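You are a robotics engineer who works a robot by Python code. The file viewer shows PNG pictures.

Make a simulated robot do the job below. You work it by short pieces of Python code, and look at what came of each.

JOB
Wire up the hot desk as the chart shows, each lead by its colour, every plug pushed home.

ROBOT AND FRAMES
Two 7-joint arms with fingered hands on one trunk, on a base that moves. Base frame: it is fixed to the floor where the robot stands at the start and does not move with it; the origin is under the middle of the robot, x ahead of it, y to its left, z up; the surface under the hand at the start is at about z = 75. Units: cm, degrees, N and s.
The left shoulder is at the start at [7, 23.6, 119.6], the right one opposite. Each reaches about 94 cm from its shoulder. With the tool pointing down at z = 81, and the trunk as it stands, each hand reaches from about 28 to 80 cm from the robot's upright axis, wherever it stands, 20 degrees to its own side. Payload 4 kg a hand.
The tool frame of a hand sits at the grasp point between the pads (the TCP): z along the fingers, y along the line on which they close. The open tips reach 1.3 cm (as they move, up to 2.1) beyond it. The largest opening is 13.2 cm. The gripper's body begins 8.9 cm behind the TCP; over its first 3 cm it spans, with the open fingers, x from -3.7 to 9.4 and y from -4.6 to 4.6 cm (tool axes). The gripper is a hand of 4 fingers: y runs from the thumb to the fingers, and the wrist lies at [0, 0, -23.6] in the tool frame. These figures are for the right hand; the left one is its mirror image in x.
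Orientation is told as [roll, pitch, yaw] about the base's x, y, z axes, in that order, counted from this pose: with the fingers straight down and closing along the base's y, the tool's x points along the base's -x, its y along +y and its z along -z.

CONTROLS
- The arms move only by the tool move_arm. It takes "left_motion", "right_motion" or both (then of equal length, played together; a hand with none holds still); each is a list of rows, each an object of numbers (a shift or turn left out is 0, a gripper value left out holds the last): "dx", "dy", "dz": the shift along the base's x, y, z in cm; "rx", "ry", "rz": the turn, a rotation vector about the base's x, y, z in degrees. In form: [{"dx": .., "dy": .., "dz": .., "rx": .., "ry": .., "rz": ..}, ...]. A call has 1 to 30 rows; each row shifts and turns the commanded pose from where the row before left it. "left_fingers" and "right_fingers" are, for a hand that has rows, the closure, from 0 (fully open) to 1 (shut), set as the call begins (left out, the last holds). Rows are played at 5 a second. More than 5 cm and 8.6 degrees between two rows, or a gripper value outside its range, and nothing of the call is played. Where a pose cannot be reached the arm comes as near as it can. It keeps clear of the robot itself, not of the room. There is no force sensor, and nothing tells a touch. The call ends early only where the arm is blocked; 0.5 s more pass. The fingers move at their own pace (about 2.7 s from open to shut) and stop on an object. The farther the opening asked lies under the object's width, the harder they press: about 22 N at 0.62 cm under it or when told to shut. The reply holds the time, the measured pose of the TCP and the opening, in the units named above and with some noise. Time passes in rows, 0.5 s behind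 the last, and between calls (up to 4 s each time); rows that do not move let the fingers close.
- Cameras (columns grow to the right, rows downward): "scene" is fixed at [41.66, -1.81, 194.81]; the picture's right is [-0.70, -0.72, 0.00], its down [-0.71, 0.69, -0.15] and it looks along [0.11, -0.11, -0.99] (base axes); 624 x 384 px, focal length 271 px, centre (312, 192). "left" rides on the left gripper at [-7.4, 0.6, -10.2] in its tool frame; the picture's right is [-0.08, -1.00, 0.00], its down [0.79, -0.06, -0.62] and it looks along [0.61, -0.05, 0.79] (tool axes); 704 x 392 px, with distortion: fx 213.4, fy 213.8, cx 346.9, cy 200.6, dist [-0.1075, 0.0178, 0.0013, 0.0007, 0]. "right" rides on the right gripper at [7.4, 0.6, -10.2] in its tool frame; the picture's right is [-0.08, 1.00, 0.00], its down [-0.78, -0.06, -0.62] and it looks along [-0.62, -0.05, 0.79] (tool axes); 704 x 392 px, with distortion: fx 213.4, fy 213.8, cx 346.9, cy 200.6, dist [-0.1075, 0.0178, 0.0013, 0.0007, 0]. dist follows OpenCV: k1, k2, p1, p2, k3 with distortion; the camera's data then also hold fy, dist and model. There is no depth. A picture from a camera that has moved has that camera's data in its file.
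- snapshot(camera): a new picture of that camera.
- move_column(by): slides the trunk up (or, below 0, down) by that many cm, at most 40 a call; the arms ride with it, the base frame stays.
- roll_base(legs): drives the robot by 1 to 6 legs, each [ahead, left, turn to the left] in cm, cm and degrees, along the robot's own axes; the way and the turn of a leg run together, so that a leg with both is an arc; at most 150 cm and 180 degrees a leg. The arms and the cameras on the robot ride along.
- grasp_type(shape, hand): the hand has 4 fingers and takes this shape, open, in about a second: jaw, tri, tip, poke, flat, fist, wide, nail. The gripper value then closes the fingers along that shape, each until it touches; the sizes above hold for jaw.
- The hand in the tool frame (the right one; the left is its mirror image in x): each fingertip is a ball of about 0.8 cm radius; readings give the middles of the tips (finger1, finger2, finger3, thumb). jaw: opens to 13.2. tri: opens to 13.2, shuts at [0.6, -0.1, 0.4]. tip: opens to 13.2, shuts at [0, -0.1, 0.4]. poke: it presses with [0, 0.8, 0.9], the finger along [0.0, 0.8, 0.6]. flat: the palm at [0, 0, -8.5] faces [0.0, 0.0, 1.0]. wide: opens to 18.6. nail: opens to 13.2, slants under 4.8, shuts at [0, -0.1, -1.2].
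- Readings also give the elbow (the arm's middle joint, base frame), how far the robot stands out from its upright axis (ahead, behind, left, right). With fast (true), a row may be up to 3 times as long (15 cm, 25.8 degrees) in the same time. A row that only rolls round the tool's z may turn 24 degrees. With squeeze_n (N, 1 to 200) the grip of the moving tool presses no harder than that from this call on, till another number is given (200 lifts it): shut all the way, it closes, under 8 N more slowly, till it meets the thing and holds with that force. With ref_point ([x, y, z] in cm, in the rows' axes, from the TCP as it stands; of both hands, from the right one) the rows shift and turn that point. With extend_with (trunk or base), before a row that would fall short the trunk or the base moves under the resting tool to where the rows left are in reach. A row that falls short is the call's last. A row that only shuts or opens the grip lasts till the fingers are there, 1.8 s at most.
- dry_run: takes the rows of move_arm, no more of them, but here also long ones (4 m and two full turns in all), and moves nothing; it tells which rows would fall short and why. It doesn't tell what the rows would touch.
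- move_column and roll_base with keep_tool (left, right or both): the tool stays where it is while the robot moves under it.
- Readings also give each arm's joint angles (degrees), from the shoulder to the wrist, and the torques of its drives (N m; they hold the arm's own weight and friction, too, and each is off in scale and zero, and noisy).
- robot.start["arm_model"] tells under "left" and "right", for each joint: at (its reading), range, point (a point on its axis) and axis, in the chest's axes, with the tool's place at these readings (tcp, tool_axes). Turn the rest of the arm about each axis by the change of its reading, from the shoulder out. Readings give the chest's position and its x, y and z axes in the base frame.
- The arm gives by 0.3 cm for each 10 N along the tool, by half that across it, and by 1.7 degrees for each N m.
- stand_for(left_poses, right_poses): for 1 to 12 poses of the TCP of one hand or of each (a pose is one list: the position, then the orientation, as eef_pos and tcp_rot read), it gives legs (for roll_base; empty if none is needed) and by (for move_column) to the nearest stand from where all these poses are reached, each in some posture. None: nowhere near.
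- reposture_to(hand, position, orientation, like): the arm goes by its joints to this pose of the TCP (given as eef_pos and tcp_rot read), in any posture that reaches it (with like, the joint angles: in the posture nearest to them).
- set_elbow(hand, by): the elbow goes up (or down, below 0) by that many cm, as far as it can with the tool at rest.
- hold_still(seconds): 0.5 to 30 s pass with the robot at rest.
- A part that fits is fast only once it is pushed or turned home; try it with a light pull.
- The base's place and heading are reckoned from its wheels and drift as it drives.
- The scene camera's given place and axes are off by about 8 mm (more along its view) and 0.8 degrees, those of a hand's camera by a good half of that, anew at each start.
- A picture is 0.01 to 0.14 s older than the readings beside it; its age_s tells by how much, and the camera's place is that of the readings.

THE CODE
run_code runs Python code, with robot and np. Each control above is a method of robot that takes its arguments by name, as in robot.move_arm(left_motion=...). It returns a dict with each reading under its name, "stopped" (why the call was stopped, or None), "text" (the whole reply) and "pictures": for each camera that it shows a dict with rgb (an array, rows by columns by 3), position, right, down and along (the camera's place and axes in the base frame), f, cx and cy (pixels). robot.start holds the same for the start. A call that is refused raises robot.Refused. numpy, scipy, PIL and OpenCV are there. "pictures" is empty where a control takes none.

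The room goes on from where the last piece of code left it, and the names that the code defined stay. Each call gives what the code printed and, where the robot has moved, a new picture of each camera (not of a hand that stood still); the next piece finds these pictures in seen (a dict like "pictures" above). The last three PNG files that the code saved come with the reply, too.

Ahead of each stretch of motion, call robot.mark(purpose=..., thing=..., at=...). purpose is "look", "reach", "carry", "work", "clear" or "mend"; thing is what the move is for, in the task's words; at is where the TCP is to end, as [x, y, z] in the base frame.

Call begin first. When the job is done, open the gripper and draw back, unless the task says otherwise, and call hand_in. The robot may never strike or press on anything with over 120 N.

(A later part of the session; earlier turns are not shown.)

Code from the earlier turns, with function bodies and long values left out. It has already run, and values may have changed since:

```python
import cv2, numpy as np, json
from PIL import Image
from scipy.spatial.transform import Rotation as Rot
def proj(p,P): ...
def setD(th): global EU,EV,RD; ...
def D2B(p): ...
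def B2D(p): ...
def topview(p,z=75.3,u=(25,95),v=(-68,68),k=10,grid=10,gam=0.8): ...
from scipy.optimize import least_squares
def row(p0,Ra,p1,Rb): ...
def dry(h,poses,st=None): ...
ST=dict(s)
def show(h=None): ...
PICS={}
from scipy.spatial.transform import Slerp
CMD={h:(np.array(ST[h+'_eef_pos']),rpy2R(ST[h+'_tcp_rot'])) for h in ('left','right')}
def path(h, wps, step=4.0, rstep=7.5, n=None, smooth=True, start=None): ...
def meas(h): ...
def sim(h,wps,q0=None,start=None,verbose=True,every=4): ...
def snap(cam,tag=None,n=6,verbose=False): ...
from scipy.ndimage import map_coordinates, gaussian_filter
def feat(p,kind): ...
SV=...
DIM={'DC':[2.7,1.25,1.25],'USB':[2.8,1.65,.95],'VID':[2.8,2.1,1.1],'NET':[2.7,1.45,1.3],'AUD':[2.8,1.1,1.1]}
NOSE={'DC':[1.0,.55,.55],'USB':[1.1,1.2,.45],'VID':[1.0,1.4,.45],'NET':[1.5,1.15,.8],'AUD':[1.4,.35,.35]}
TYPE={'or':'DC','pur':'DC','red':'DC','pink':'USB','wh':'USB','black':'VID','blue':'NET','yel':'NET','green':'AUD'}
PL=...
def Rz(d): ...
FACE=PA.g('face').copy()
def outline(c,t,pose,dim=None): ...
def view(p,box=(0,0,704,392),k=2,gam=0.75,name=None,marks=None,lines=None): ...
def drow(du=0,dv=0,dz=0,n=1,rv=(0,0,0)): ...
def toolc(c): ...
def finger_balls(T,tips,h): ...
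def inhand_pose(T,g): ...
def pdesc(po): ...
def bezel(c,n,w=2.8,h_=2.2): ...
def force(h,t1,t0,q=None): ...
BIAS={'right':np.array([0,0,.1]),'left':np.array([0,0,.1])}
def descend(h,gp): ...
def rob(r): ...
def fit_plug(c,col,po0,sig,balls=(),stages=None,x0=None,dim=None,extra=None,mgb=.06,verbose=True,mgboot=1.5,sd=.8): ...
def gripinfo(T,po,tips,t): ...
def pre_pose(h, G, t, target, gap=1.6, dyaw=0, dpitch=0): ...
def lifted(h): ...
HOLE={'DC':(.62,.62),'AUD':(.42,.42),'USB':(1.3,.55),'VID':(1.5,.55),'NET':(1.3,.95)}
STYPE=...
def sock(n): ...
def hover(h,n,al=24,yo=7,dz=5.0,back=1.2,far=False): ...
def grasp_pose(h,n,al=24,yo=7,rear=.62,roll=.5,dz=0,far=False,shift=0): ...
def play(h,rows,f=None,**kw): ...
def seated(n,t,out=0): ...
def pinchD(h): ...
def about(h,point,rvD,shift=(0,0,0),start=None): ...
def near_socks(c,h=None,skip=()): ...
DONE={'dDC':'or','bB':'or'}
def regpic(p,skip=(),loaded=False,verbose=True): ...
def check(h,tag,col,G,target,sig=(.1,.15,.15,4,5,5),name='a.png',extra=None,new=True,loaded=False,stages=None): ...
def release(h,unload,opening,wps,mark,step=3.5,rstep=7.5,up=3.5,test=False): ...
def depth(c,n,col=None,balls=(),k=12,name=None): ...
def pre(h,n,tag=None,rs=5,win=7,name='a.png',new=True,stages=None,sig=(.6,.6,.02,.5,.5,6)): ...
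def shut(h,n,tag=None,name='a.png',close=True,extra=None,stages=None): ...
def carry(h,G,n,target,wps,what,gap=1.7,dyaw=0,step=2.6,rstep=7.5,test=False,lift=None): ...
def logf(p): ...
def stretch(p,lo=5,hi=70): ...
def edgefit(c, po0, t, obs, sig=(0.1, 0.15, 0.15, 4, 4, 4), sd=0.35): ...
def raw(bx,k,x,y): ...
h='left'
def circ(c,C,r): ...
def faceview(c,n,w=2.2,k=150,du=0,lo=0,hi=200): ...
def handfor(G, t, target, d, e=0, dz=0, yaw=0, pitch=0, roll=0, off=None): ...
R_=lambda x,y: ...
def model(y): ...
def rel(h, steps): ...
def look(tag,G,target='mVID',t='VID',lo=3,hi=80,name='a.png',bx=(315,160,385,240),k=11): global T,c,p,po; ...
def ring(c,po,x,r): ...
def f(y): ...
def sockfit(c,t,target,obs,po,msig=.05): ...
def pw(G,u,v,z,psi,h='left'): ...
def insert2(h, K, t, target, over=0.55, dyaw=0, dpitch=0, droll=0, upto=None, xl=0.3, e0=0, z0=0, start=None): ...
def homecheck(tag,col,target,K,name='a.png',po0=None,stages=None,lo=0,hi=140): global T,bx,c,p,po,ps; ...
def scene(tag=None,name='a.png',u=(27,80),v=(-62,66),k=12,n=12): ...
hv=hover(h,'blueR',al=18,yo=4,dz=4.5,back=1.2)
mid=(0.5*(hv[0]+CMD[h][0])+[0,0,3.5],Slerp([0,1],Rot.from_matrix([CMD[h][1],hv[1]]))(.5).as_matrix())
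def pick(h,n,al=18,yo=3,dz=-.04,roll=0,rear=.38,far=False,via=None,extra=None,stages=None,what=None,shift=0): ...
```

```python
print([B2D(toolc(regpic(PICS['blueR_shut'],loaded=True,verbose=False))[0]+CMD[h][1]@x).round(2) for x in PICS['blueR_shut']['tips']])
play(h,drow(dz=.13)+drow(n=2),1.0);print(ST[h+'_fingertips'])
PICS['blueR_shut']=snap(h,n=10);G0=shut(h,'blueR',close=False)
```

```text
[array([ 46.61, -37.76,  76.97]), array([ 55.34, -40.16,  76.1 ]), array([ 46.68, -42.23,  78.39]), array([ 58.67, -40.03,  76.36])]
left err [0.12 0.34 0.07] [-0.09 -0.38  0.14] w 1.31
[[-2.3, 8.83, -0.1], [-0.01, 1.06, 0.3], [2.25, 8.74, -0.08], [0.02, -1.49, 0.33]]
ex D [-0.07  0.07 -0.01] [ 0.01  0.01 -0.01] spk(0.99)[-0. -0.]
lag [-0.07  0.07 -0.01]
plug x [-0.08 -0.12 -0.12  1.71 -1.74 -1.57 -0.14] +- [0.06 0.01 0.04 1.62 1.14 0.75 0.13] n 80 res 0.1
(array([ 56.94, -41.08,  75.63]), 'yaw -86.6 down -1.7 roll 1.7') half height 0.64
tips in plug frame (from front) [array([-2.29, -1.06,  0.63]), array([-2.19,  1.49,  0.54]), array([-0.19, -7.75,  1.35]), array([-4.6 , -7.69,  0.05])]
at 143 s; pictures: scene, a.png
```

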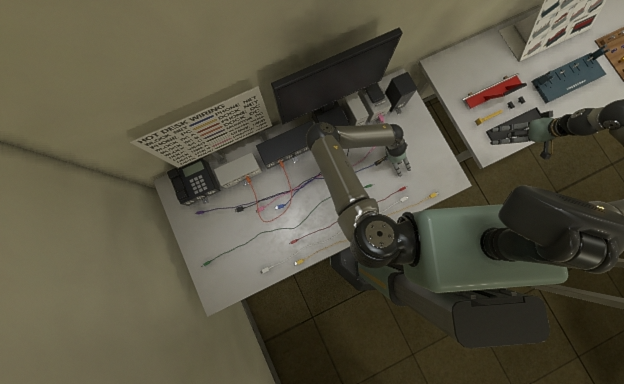

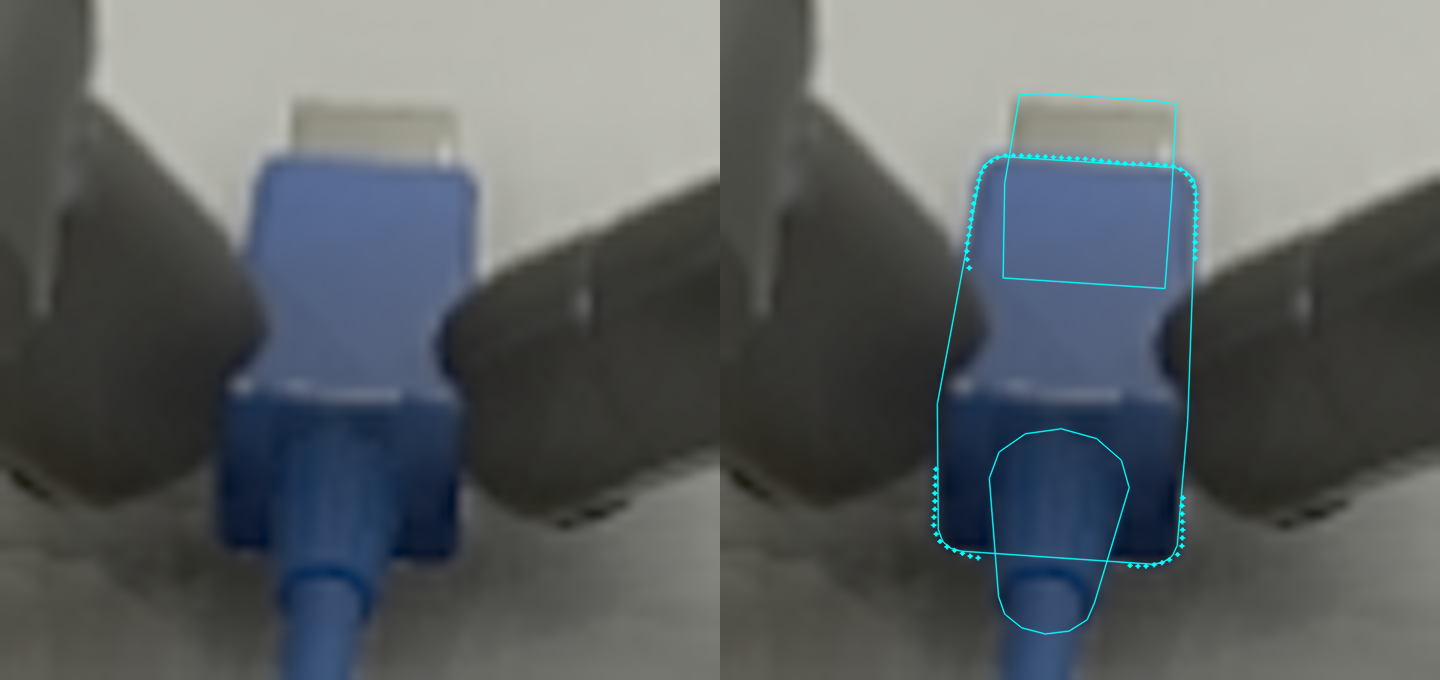

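```python
print(SV)
wps=[pw(G0,56.5,-46,78.5,-86),pw(G0,56,-55,80,-84),pw(G0,57,-54,86,-70),pw(G0,58,-38,91,-35),pw(G0,58,-10,91,-8),pw(G0,58,20,90,0),pw(G0,59,42,86,0),pw(G0,64,50.5,81.5,-2)]
carry(h,G0,'blueR','pNET',wps,'',gap=1.5,dyaw=-2,test=True)
```

```text
{'dNET': np.float64(12.611437696554201), 'dDC': np.float64(8.200732502837305), 'dVID': np.float64(3.811278075665734), 'dUA': np.float64(-0.5884110907955872), 'dUB': np.float64(-4.997465447671484), 'dAUD': np.float64(-9.390642627585564), 'mDC': np.float64(-17.605366014933658), 'mVID': np.float64(-23.201340787641623), 'drv': np.float64(-31.8661142310016), 'prn': np.float64(-41.85847298673994), 'spk': np.float64(-52.83126971050977), 'bNET': np.float64(33.20537584892715), 'bA': np.float64(28.8093472682293), 'bB': np.float64(24.41147323142204), 'pDC': np.float64(41.117466178956505), 'bC': np.float64(20.011643555630716), 'pPC': np.float64(46.109710108741815), 'pNET': np.float64(51.09847739355428)}
left hand would fall short: row 6, 7, 8, 9, 10 (row 6: joint 4, 5 at its end (1 is at the shoulder); short by 10.4 cm and 10.0 degrees; another posture of the arm reaches the last pose; with extend_with the robot looks for a place from which the rows are in reach)
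left fingertips at the last pose, as now bent (base frame): [[81.1, 17.9, 79.8], [86.2, 24.2, 79.7], [85.3, 16.5, 81.1], [87.1, 26.7, 79.7]]
at 143 s; pictures: scene
```

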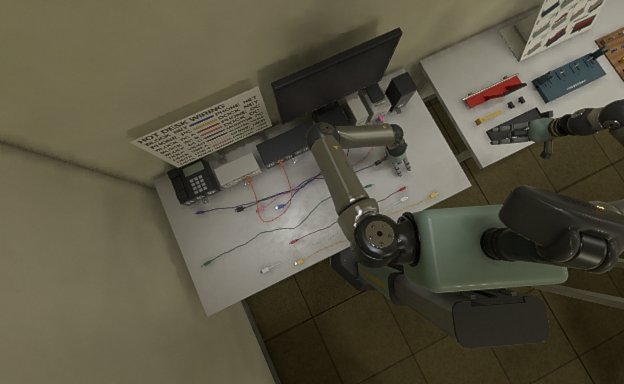

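```python
am=robot.start['arm_model']['left'];print([j['range'] for j in am['joints']] if 'joints' in am else am)
def pwa(G,u,v,z,psi,dal=0,h='left'):
    Rp=RD@Rz(psi)@Rot.from_euler('y',dal,degrees=True).as_matrix();R=Rp@G[1].T;return D2B((u,v,z))-R@G[0]-BIAS[h],R
pp=pre_pose(h,G0,'NET','pNET',1.5,dyaw=-2)
wps=[pw(G0,56.5,-46,78.5,-86),pw(G0,56,-55,80,-84),pw(G0,57,-54,85,-72),pwa(G0,59,-38,88,-45,6),pwa(G0,61,-12,87,-22,14),pwa(G0,60,15,87,-10,10),pwa(G0,59,40,85.5,-4,3),pw(G0,64,50.5,81.5,-2)]
sim(h,wps+[pp],every=3)
carry(h,G0,'blueR','pNET',wps,'',gap=1.5,dyaw=-2,test=True)
```

```text
{'at': [125.5, 13.41, -113.66, 82.08, -81.15, 35.87, -115.79], 'range': [[-66.0, 170.0], [-23.0, 147.0], [-147.0, 147.0], [2.0, 144.0], [-84.0, 84.0], [-115.0, 115.0], [-172.0, 172.0]], 'point': [[6.59, 16.36, 0.03], [6.59, 23.68, 0.02], [14.83, 26.11, 5.94], [35.31, 28.96, 19.1], [51.93, 6.24, 17.56], [56.1, 8.23, 11.23], [56.13, 8.23, 5.73]], 'axis': [[0.0, -1.0, 0.0011], [-0.5835, 0.0009, 0.8121], [-0.79, -0.2325, -0.5673], [0.4589, 0.3895, -0.7986], [-0.7264, -0.3532, -0.5896], [-0.435, 0.9004, -0.0034], [-0.0055, 0.0011, 1.0]], 'slides': [False, False, False, False, False, False, False], 'tcp': [56.23, 8.21, -12.41], 'tool_axes': [[-1.0, 0.0001, -0.0055], [0.0001, 1.0, -0.0011], [0.0055, -0.0011, -1.0]]}
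0 [  72.   15. -107.   96.  -52.  -21.    8.] 0.0 [ 65.  -9. 118.]
3 [  75.   -0. -101.   81.  -60.  -17.   18.] 0.0 [ 62. -18. 120.]
6 [ 77.  10. -95.  99. -74. -23.  47.] 0.0 [ 65. -12. 121.]
9 [ 78.  25. -94. 116. -81. -22.  68.] 0.0 [ 67.  -4. 122.]
12 [ 77.  43. -95. 127. -80. -20.  72.] 0.0 [ 65.   7. 123.]
15 [ 76.  65. -96. 133. -77. -19.  66.] 0.0 [ 59.  19. 124.]
18 [ 73.  89. -97. 136. -69. -19.  47.] 0.0 [ 48.  28. 128.]
21 [  71.  110. -100.  130.  -58.  -13.   26.] 0.0 [ 37.  32. 131.]
24 [  71.  121. -104.  118.  -49.   -4.    7.] 0.0 [ 31.  32. 133.]
27 [  71.  123. -109.   99.  -42.    8.   -7.] 0.0 [ 29.  32. 133.]
30 [  76.  112. -121.   71.  -34.   23.  -12.] 0.0 [ 35.  32. 130.]
33 [  47.   83. -135.   35.   19.   43.   37.] 0.0 [ 48.  28. 123.]
every row is in reach
left fingertips at the last pose, as now bent (base frame): [[81.1, 17.9, 79.8], [86.2, 24.2, 79.7], [85.3, 16.4, 81.1], [87.1, 26.7, 79.7]]
at 143 s; pictures: scene
```

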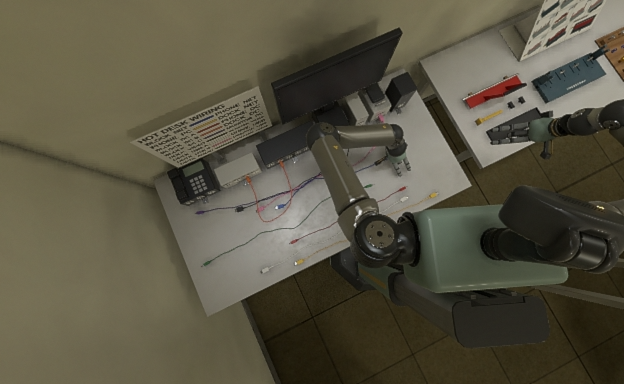

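```python
r0,st=lifted(h)
robot.mark(purpose='carry',thing='blue lead, drawn free of the orange loop and on to PHONE NET',at=pp[0].tolist())
play(h,r0+path(h,wps[:2],step=2.4,start=st));print(ST[h+'_fingertips']);sq=scene('sc8')
```

```text
left err [-0.1   0.31  0.01] [ 0.02 -0.02  0.18] w 1.23
[[-2.3, 7.89, 0.25], [0.05, 1.28, 0.53], [2.27, 7.8, 0.43], [0.01, -1.61, 0.29]]
at 145 s; pictures: scene, left, a.png
```

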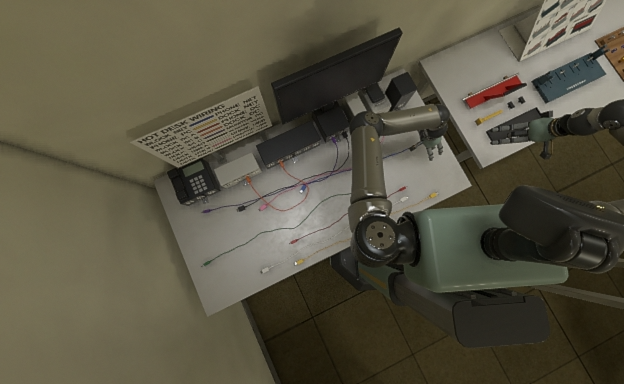

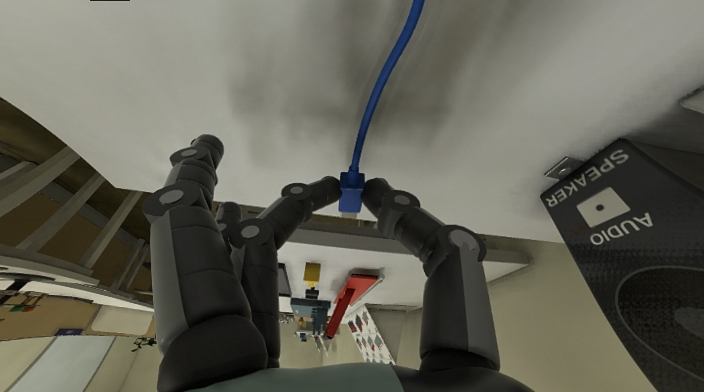

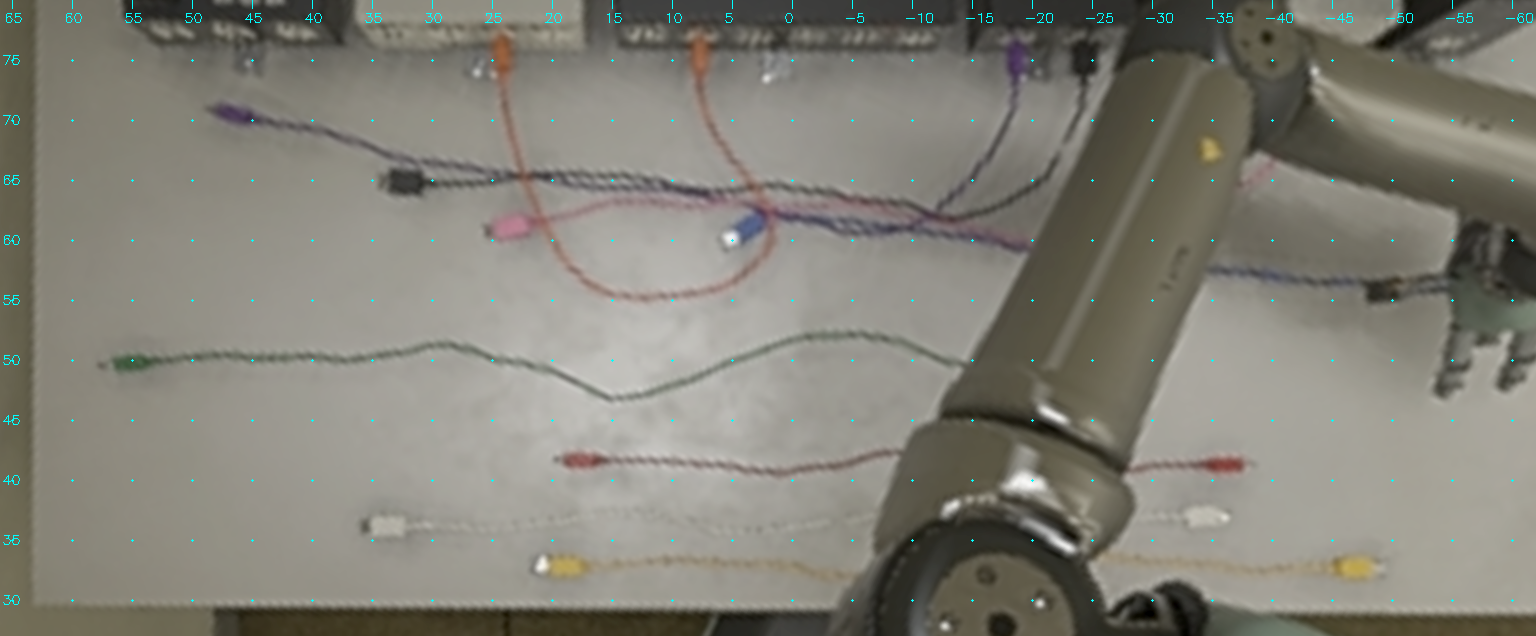

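```python
w_=pw(G0,53.5,-63.5,81,-88);print(dry(h,[w_],ST)['text'][:200]);t0=ST[h+'_joint torques']
play(h,path(h,[w_],step=2.2));print(ST[h+'_fingertips'],force(h,ST[h+'_joint torques'],t0)[0]);sq=scene('sc9')
```

```text
every row is in reach
left fingertips at the last pose, as now bent (base frame): [[24.4, -71.8, 81.1], [30.0, -76.0, 81.4], [23.1, -76.1, 82.3], [32.7, -76.8, 81.5]]
left err [-0.04  0.21 -0.1 ] [-0.18 -0.31  0.46] w 1.23
[[-2.23, 7.78, 0.34], [0.05, 1.28, 0.53], [2.27, 7.8, 0.43], [0.01, -1.61, 0.29]] [-0.  -0.7 -2.6]
at 146 s; pictures: scene, left, a.png
```

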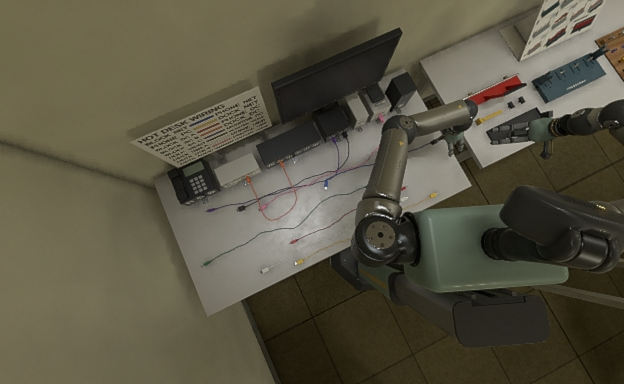

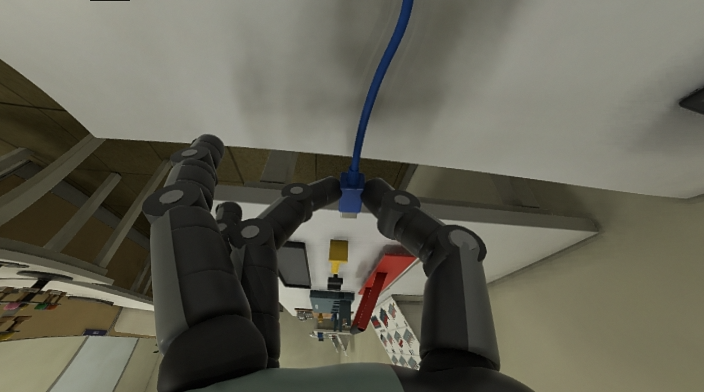

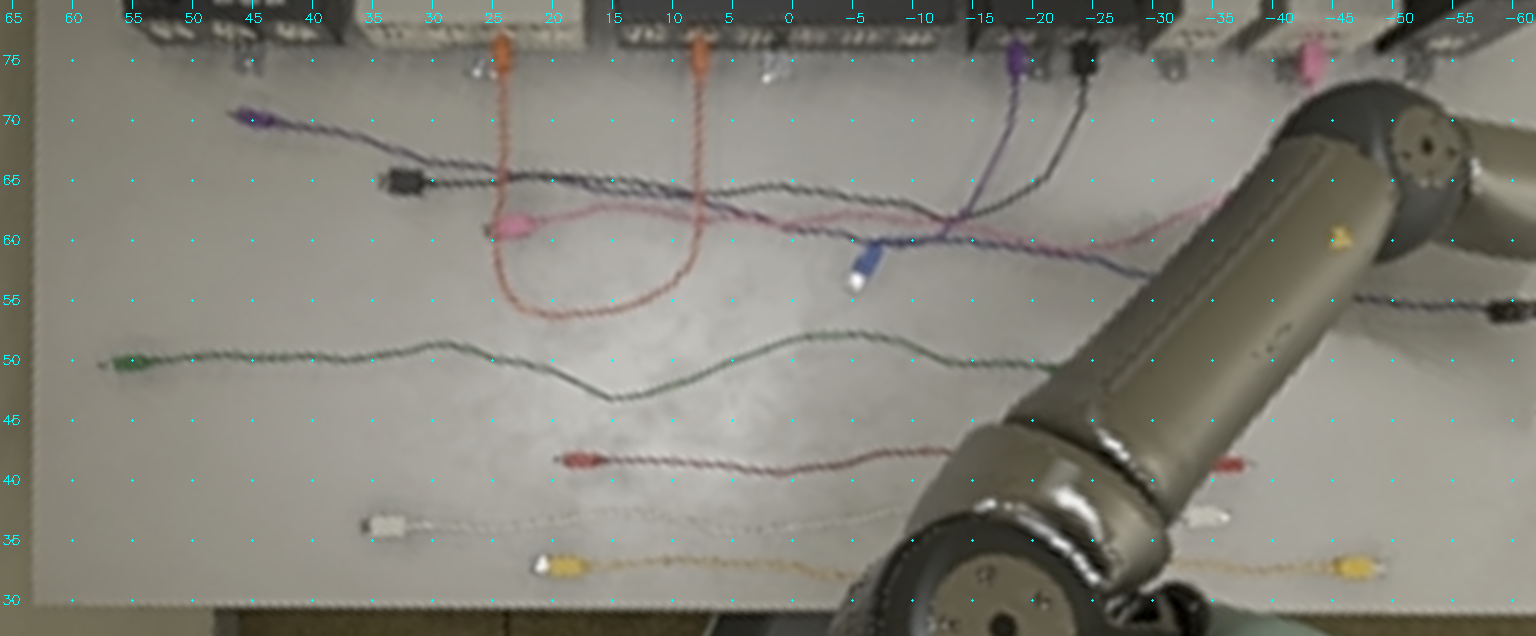

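```python
w2=[pw(G0,54,-58,86,-72),pwa(G0,57,-38,88,-45,6),pwa(G0,60,-12,86.5,-22,14),pwa(G0,59,15,86,-10,10),pwa(G0,58,40,85,-4,3),pw(G0,63,50.5,81.5,-2),(pp[0]+D2B((-3.0,0,.1)),pp[1]),(pp[0]+D2B((-1.0,0,0)),pp[1])]
print(dry(h,w2,ST)['text'][:100])
rows=path(h,w2,step=3.4);print(len(rows))
for i in range(0,len(rows),30):play(h,rows[i:i+30])
show(h);print(ST[h+'_fingertips']);sq=scene('sc10','b.png')
p=snap(h,'blueR_ins',n=10);c=regpic(p);view(p,k=2,gam=.6,name='a.png',lines=[bezel(c,n) for n in('pNET','pPC','pDC','bNET','bA','bC')]);
```

```text
every row is in reach
left fingertips at the last pose, as now bent (base frame): [[77.5, 20.4, 79.5
37
left err [-0.08  0.25  0.17] [ 0.31 -0.24  0.31] w 1.12
left err [-0.05  0.32  0.1 ] [ 0.31 -0.1   0.38] w 1.12
left D [69.85 51.5  80.16] rpy [1.3, 16.5, 158.9] w 1.12 q [62.9, 86.5, -146.5, 42.0, 12.6, 40.6, 30.0] el [ 47.  29. 125.]
[[-2.32, 7.77, 0.38], [0.05, 1.28, 0.53], [2.38, 7.7, 0.42], [0.01, -1.53, 0.34]]
ex D [-0.05  0.08  0.02] [ 0.03  0.   -0.03] bNET(0.38)[1.6 3.8] bA(0.99)[ 0.1 -0. ] pDC(0.37)[-2.3 -3.6] bC(0.94)[-0.1 -0. ] pPC(0.35)[-0.2  0.2] pNET(0.98)[-0.  0.]
at 157 s; pictures: scene, left, b.png, a.png
```

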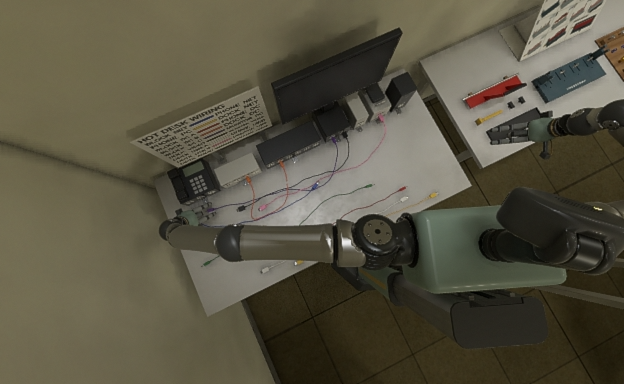

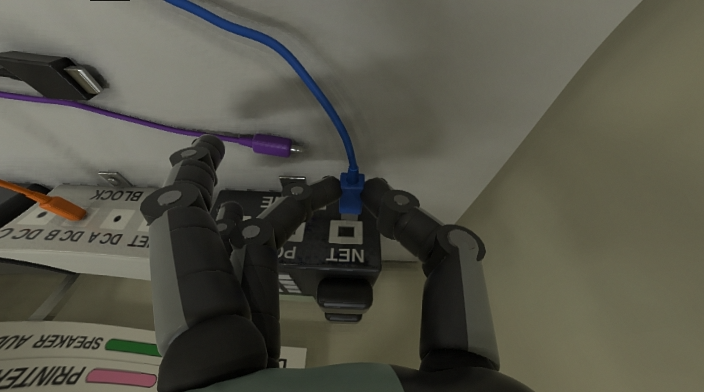

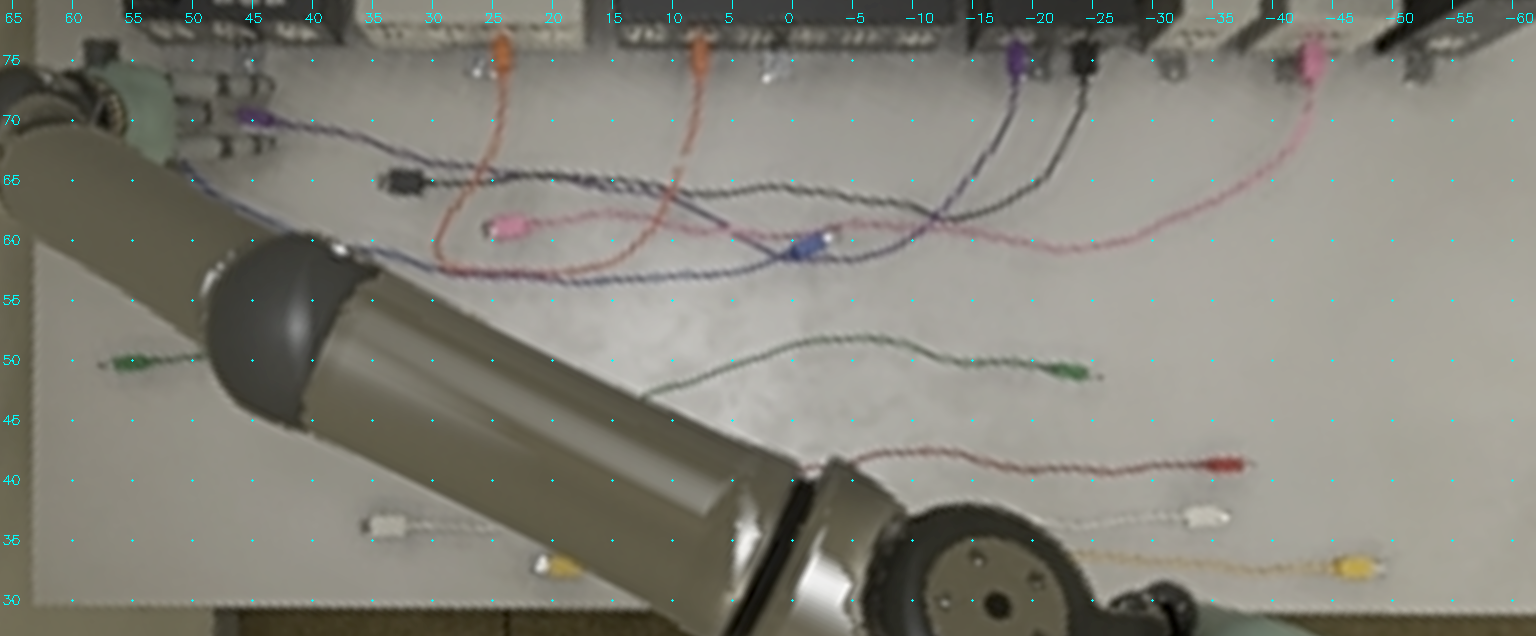

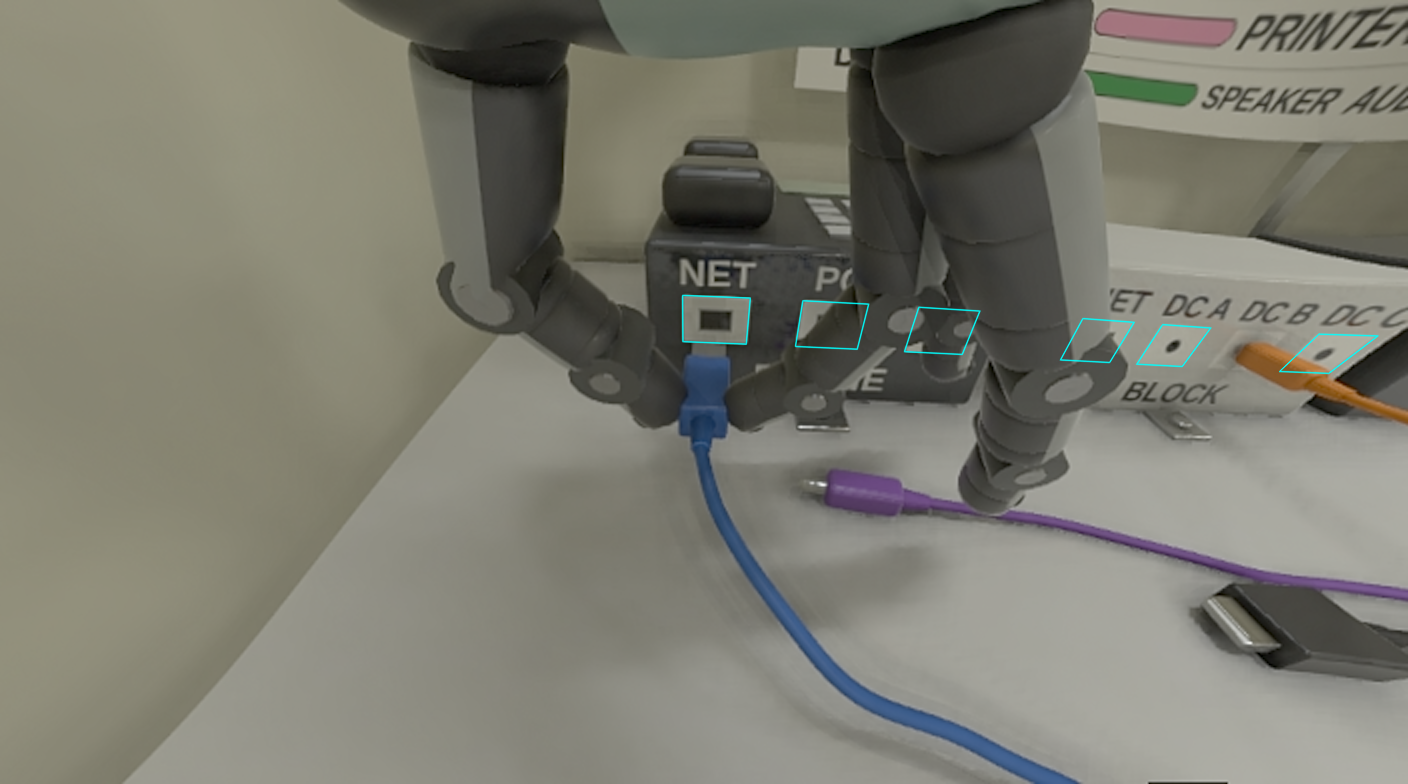

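```python
K=check(h,'blueR_ins','blue',G0,'pNET',new=False);print(HOLE,NOSE['NET'])
c=K['c'];Image.fromarray(faceview(c,'pNET',hi=130)).save('b.png')
```

```text
ex D [-0.05  0.08  0.02] [ 0.03  0.   -0.03] bNET(0.38)[1.6 3.8] bA(0.99)[ 0.1 -0. ] pDC(0.37)[-2.3 -3.6] bC(0.94)[-0.1 -0. ] pPC(0.35)[-0.2  0.2] pNET(0.98)[-0.  0.]
lag [-0.05  0.08  0.02]
plug x [ 0.01  0.04  0.03  0.76 -2.97  0.95  0.04] +- [0.08 0.01 0.07 1.55 1.32 0.71 0.13] n 92 res 0.06
(array([71.  , 51.34, 79.34]), 'yaw -1.0 down -3.1 roll 1.2') front-sock [-4.04  0.22  0.12] tip-sock [-2.54  0.19  0.2 ]
idle tip [71.91 43.52 80.62] clear when home -0.36
tips in plug frame (from front) [array([-2.18, -1.3 ,  0.47]), array([-2.16,  1.51,  0.52])]
{'DC': (0.62, 0.62), 'AUD': (0.42, 0.42), 'USB': (1.3, 0.55), 'VID': (1.5, 0.55), 'NET': (1.3, 0.95)} [1.5, 1.15, 0.8]
at 157 s; pictures: a.png, b.png
```

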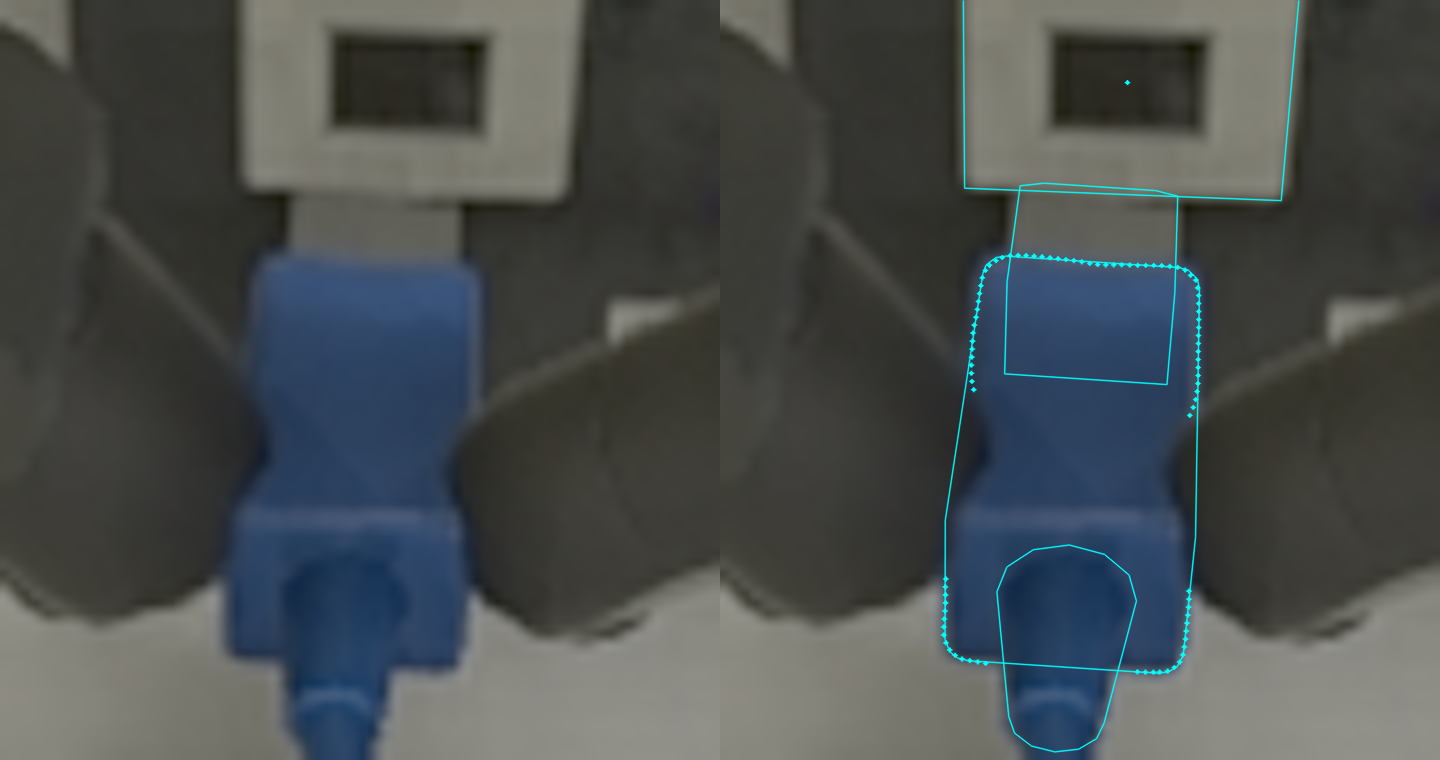

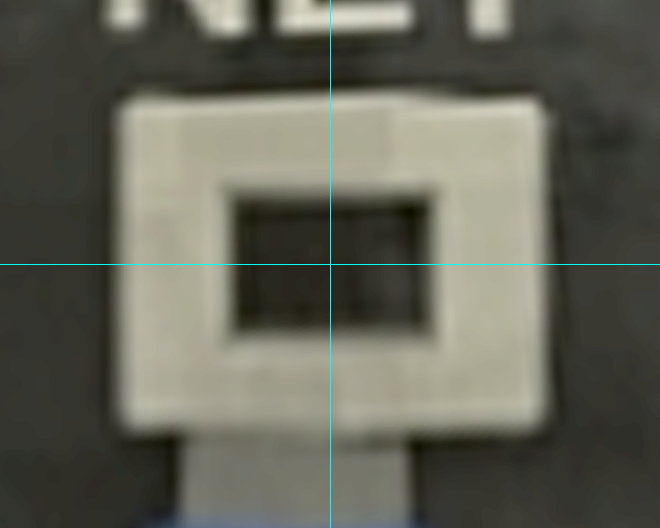

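```python
def insert2(h,K,t,target,over=.55,dyaw=0,dpitch=0,droll=0,upto=None,xl=.2,e0=0,z0=0,start=None,low=.25,step=.3):
    # the hand keeps its heading; the plug comes onto the axis by turning in the pinch as it goes in; low: pinch lowered for the push
    L=DIM[t][0];ln=NOSE[t][0];S_=D2B(sock(target));RS=RD@Rz(FACE[1]);ax=RS[:,0];po=K['po'];T=K['T'];p0,Rc=CMD[h];off=K.get('off',p0-T[0])
    tips=K['p']['tips'];gpt=T[0]+T[1]@((tips[1]+tips[3])/2);gl=(gpt-po[0])@po[1];gt=T[1].T@(gpt-T[0])
    d0=(po[0]+po[1][:,0]*(L/2+ln)-S_)@ax
    def pose(d,fr):
        Rr=Rot.from_rotvec(D2B((droll*fr,dpitch*fr,dyaw*fr)),degrees=True).as_matrix();Rp=Rr@po[1]
        s=np.clip((d-.25)/(ln-.15),0,1);a=Rp[:,0];a=a+(ax-a)*s*(1+xl);a/=np.linalg.norm(a)
        rv=np.cross(Rp[:,0],a);Rp=Rot.from_rotvec(rv).as_matrix()@Rp
        back=np.clip(d,0,ln)*.6;Pp=S_+ax*(d-back)+RS@[0,e0,z0-low*np.clip((d-.2)/.5,0,1)]-Rp[:,0]*(L/2+ln-back)
        return Pp+Rp@gl-Rr@T[1]@gt+off,Rr@Rc
    end=ln+over if upto is None else upto
    if upto is not None and upto<0: 
        n=max(1,int(np.ceil((end-d0)/.8)));ds=[(d0+(end-d0)*(i+1)/n,min(1,(i+1)/max(1,n-1))) for i in range(n)]
    else:
        if start is None:
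            ds=([(d0+(-.4-d0)*.55,.7)] if d0<-1.4 else [])+([(-.4,1)] if d0<-.7 else [(d0+.12,1)]);a=ds[-1][0]
        else: ds=[];a=start
        n=max(1,int(np.ceil((end-a)/step-.1)));ds+=[(a+(end-a)*(i+1)/n,1) for i in range(n)]
    P=[(p0,Rc)]+[pose(d,fr) for d,fr in ds];K['off']=off
    return [row(*a,*b) for a,b in zip(P[:-1],P[1:])],P[-1]
rows,endp=insert2(h,K,'NET','pNET',upto=-.45,dyaw=-1.5,dpitch=1.0,droll=-1)
robot.mark(purpose='carry',thing='blue lead, plug to PHONE NET',at=endp[0].tolist())
play(h,rows);K=check(h,'blueR_ins2','blue',K['G'],'pNET',sig=(.05,.1,.05,2,2,2))
```

```text
left err [-0.04  0.31 -0.08] [ 0.01 -0.22  0.1 ] w 1.1
ex D [-0.01  0.08 -0.11] [0.04 0.01 0.03] bNET(0.43)[0.8 0.2] bA(0.98)[ 0. -0.] pDC(0.29)[-2.1  2.9] bC(0.92)[-0.4 -0.3] pPC(0.25)[-3.2 -4.7] pNET(0.84)[ 1.3 -0.2]
lag [-0.01  0.09 -0.11]
plug x [ 0.01  0.    0.01 -0.29 -0.33 -0.14  0.02] +- [0.04 0.01 0.03 1.29 1.11 0.61 0.11] n 90 res 0.09
(array([73.14, 51.23, 79.07]), 'yaw -2.8 down -2.5 roll -0.5') front-sock [-1.9   0.07 -0.16] tip-sock [-0.4   0.   -0.09]
idle tip [73.84 43.42 80.52] clear when home -0.15
tips in plug frame (from front) [array([-2.19, -1.31,  0.45]), array([-2.17,  1.5 ,  0.52])]
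at 159 s; pictures: scene, left, a.png
```

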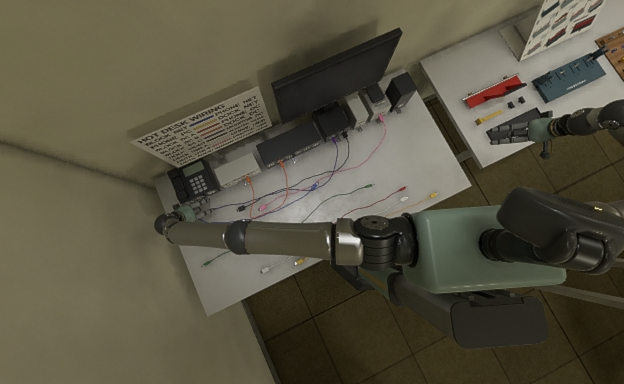

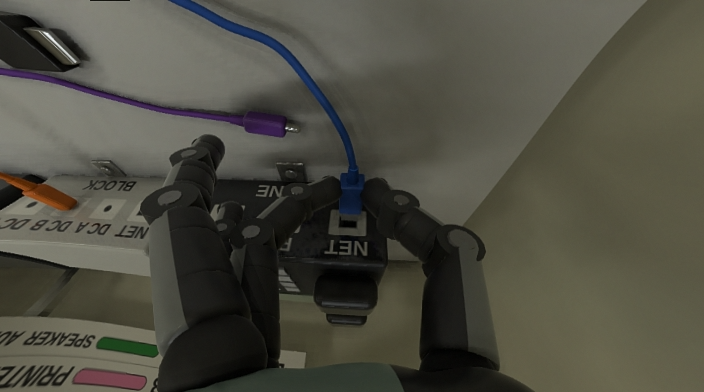

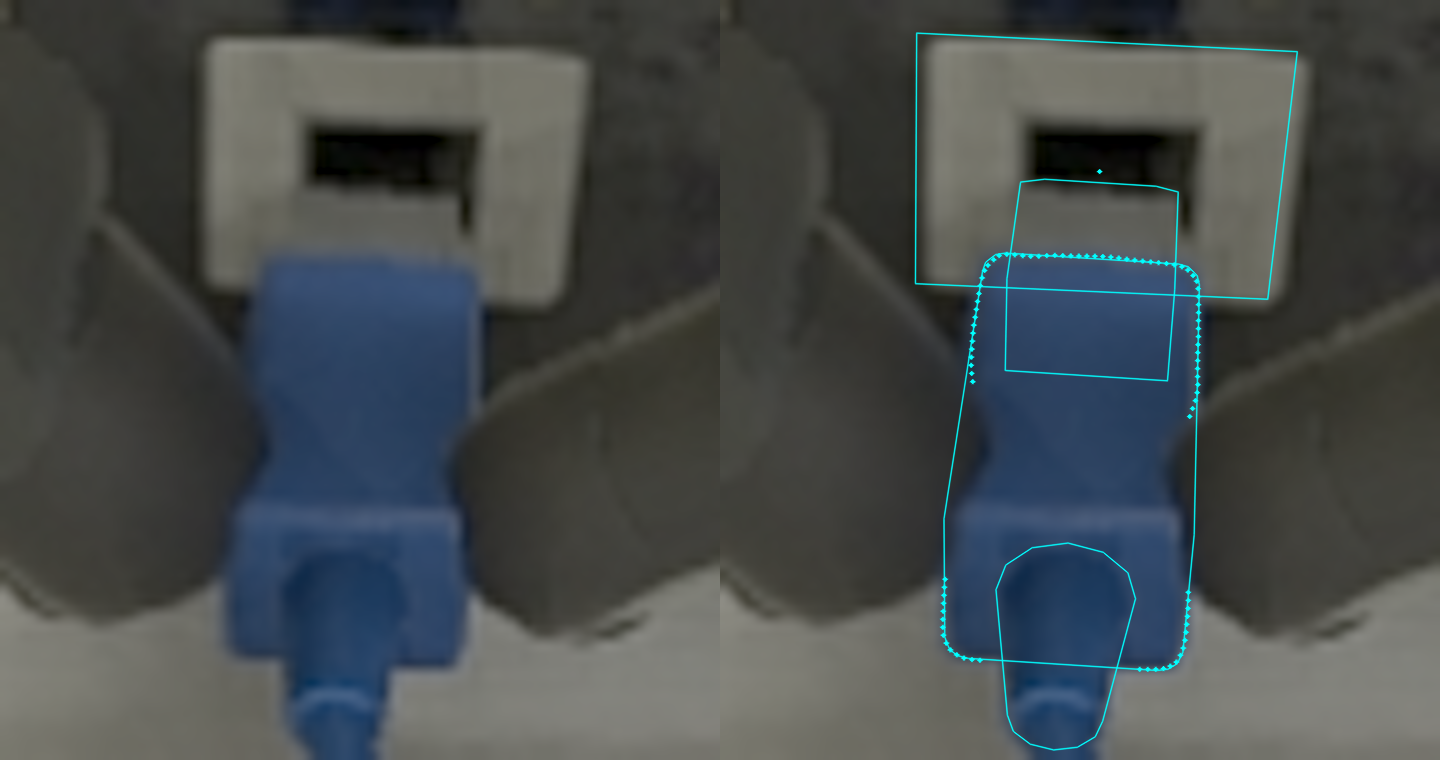

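```python
def holeedge(c,n,size=None,zmin=-.02,full=False,verbose=True):
    # offset (dv,dz) of the seen hole from the modelled one, on the face, from the hole's edges above zmin
    t=STYPE[n];w,h_=size or HOLE2[t];S_=sock(n);F=feat(c,'luma')[...,0];x=np.zeros(4)
    if t in('DC','AUD'):
        an=np.radians(np.arange(0,360,12));Pn=np.c_[np.cos(an),np.sin(an)];P=Pn*w/2;Sz=np.c_[np.ones(len(an)),np.zeros(len(an))]
    else:
        P=[];Pn=[];Sz=[]
        for s_ in(1,-1):
            for a in np.linspace(-w/2+.15,w/2-.15,9):P.append((a,s_*h_/2));Pn.append((0,s_));Sz.append((0,1))
            for a in np.linspace(-h_/2+.12,h_/2-.12,9):P.append((s_*w/2,a));Pn.append((s_,0));Sz.append((1,0))
        P,Pn,Sz=map(lambda a:np.array(a,float),(P,Pn,Sz))
    ok=(P[:,1]>zmin)|full;P,Pn,Sz=P[ok],Pn[ok],Sz[ok];s=np.linspace(-.22,.22,45)
    for it in range(3):
        Q=P[:,None,:]+x[:2]+s[None,:,None]*Pn[:,None,:];uv=proj(c,D2B(S_+np.concatenate([np.zeros(Q.shape[:2]+(1,)),Q],2)))
        I=map_coordinates(F,[uv[...,1],uv[...,0]],order=3,mode='nearest');g=np.maximum(np.gradient(gaussian_filter(I,(0,3)),axis=1),0)**2
        o=(g*s).sum(1)/g.sum(1)
        A=np.c_[Pn,Sz] if full else Pn
        r=least_squares(lambda y:np.r_[A@y-o,y*.01],np.zeros(A.shape[1]),loss='soft_l1',f_scale=.02);x[:2]+=r.x[:2]
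    if verbose:print(n,'hole offset',x[:2].round(3),'res',np.median(abs(r.fun)).round(3),('size',round(w+2*r.x[2],3),round(h_+2*r.x[3],3)) if full else '')
    return x[:2]
HOLE2=dict(HOLE)
for k_,n in[('blueR_ins','pNET'),('blackR_ins','mVID'),('pinkR_ins','prn'),('purR_ins','mDC'),('purR_ins','dUB'),('purR_home2','dAUD'),('blackR_half2','dAUD')]:
    holeedge(regpic(PICS[k_],verbose=False),n,full=True)
```

```text
pNET hole offset [-0.007 -0.002] res 0.002 ('size', np.float64(1.355), np.float64(0.949))
mVID hole offset [ 0.008 -0.001] res 0.003 ('size', np.float64(1.566), np.float64(0.608))
prn hole offset [ 0.034 -0.009] res 0.001 ('size', np.float64(1.38), np.float64(0.611))
mDC hole offset [ 0.001 -0.009] res 0.003 ('size', np.float64(0.682), np.float64(0.62))
dUB hole offset [-0.003 -0.003] res 0.003 ('size', np.float64(1.365), np.float64(0.612))
dAUD hole offset [0.002 0.003] res 0.003 ('size', np.float64(0.49), np.float64(0.42))
dAUD hole offset [-0.003 -0.001] res 0.003 ('size', np.float64(0.506), np.float64(0.42))
at 159 s; pictures: none, as the robot has not moved
```

```python
HOLE2={'DC':(.68,.68),'AUD':(.5,.5),'USB':(1.372,.611),'VID':(1.566,.608),'NET':(1.355,.949)}
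def check(h,tag,col,G,target,sig=(.1,.15,.15,4,5,5),name='a.png',extra=None,new=True,stages=None,zmin=-.02,lo=0,hi=150,fit=None):
    p=snap(h,tag,n=12) if new else PICS[tag];c=regpic(p)
    o=holeedge(c,target,zmin=zmin);c['position']=c['position']-D2B((0,o[0],o[1]))
    T=toolc(c);lag=B2D(T[0]-p['tcp']-BIAS[h]);print('lag',lag.round(2))
    t=TYPE[col]
    if fit:po=fit(c,inhand_pose(T,G));m=[]
    else:po,m=fit_plug(c,col,inhand_pose(T,G),sig,finger_balls(T,p['tips'],h),extra=extra,stages=stages)
    S_=sock(target);fr=B2D(po[0]+po[1][:,0]*DIM[t][0]/2);tp_=B2D(po[0]+po[1][:,0]*(DIM[t][0]/2+NOSE[t][0]))
    print(pdesc(po),'front-sock',(fr-S_).round(2),'tip-sock',(tp_-S_).round(2))
    idle=max([B2D(T[0]+T[1]@p['tips'][i]) for i in(0,2)],key=lambda x:x[0]);print('idle tip',idle.round(2),'clear when home',round(fr[0]-idle[0]-.75,2));gripinfo(T,po,[p['tips'][1],p['tips'][3]],t)
    u=proj(c,po[0]);bx=(round(u[0])-32,round(u[1])-30,round(u[0])+32,round(u[1])+42);ps=stretch(p,lo,hi);w,h_=HOLE2[STYPE[target]]
    Image.fromarray(np.hstack([view(ps,bx,11,gam=.7),view(ps,bx,11,gam=.7,lines=outline(c,t,po)+[bezel(c,target,2.84,2.24),bezel(c,target,w,h_)],marks=list(m))])).save(name)
    return dict(p=p,c=c,T=T,po=po,G=(T[1].T@(po[0]-T[0]),T[1].T@po[1]),front=fr-S_,tip=tp_-S_,lag=lag,bx=bx)
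K=check(h,'blueR_ins2','blue',K['G'],'pNET',sig=(.05,.1,.05,2,2,2),new=False,zmin=.05)
```

```text
ex D [-0.01  0.08 -0.11] [0.04 0.01 0.03] bNET(0.43)[0.8 0.2] bA(0.98)[ 0. -0.] pDC(0.29)[-2.1  2.9] bC(0.92)[-0.4 -0.3] pPC(0.25)[-3.2 -4.7] pNET(0.84)[ 1.3 -0.2]
pNET hole offset [-0.082 -0.053] res 0.003 
lag [-0.01  0.18 -0.06]
plug x [ 0.   -0.   -0.   -0.1  -0.09 -0.05  0.03] +- [0.04 0.01 0.03 1.3  1.09 0.61 0.11] n 91 res 0.1
(array([73.14, 51.32, 79.13]), 'yaw -2.8 down -2.6 roll -0.6') front-sock [-1.89  0.15 -0.1 ] tip-sock [-0.4   0.08 -0.04]
idle tip [73.84 43.51 80.57] clear when home -0.14
tips in plug frame (from front) [array([-2.18, -1.31,  0.45]), array([-2.17,  1.5 ,  0.53])]
at 159 s; pictures: a.png
```

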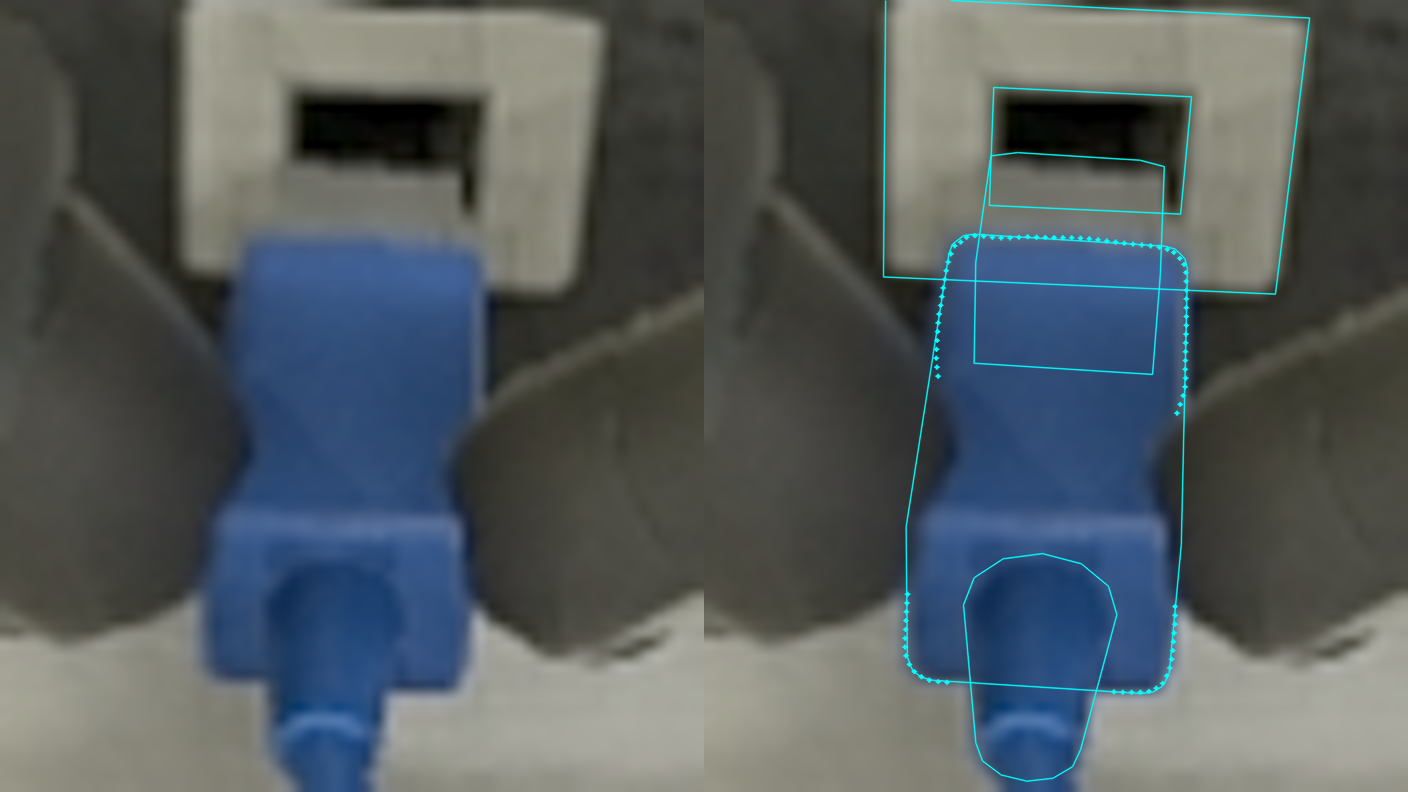

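```python
def push(h,K,col,target,what,d1=.5,over=.55,fmax=6.5,tag=None,lo=0,hi=140,stages=None,**kw):
    t=TYPE[col];t0=ST[h+'_joint torques'];e0_=B2D(meas(h)[0]-CMD[h][0])
    rows,_=insert2(h,K,t,target,upto=d1,**kw);c0=CMD[h]
    _,endp=insert2(h,K,t,target,over=over,**kw)
    robot.mark(purpose='work',thing=what,at=endp[0].tolist())
    play(h,rows);F=force(h,ST[h+'_joint torques'],t0)[0];print('entry force',F,'lag',(B2D(meas(h)[0]-CMD[h][0])-e0_).round(2))
    K['t0']=t0;K['c0']=c0
    if F[0]<fmax:
        cur=CMD[h];CMD[h]=c0;rows,endp=insert2(h,K,t,target,over=over,start=d1,**kw);CMD[h]=cur
        p1=c0[0]+[rows[0][k] for k in('dx','dy','dz')];R1=Rot.from_rotvec([rows[0][k] for k in('rx','ry','rz')],degrees=True).as_matrix()@c0[1];rows[0]=row(*cur,p1,R1)
        play(h,rows);print('home force',force(h,ST[h+'_joint torques'],t0)[0],ST[h+'_fingertips'])
    homecheck(tag or target+'_home',col,target,K,lo=lo,hi=hi,stages=stages,po0=None if F[0]<fmax else seated(target,t,NOSE[t][0]-.2))
push(h,K,'blue','pNET','blue lead, plug into PHONE NET',e0=-.01)
```

```text
left err [-0.04  0.3   0.  ] [ 0.01 -0.22  0.2 ] w 1.1
entry force [ 2.5  0.3 -0.6] lag [-0.01 -0.01  0.09]
left err [-0.43  0.35  0.15] [0.14 0.17 0.12] w 1.17
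home force [12.9  2.2 -0.5] [[-2.26, 7.78, 0.37], [0.05, 1.28, 0.53], [2.31, 7.71, 0.31], [0.02, -1.4, 0.17]]
ex D [-0.48  0.3   0.04] [0.   0.   0.01] bNET(0.98)[-0. -0.] bA(0.98)[0. 0.] pDC(0.39)[-0.4 -0.1] pPC(0.18)[-4.6 -5. ]
lag [-0.47  0.13  0.09]
if no slip: front [ 0.09 -0.   -0.04]
pNET (array([75.06, 51.15, 79.2 ]), 'yaw -1.9 down -4.0 roll -0.6') front-sock [ 0.02  0.   -0.  ] +- 0.08 bias 0.09 n 87 res 0.17
tips in plug frame (from front) [array([-2.13, -1.28,  0.46]), array([-2.09,  1.41,  0.72]), array([-0.28, -7.78,  1.36]), array([-4.75, -7.66,  0.4 ])]
at 161 s; pictures: scene, left, a.png
```

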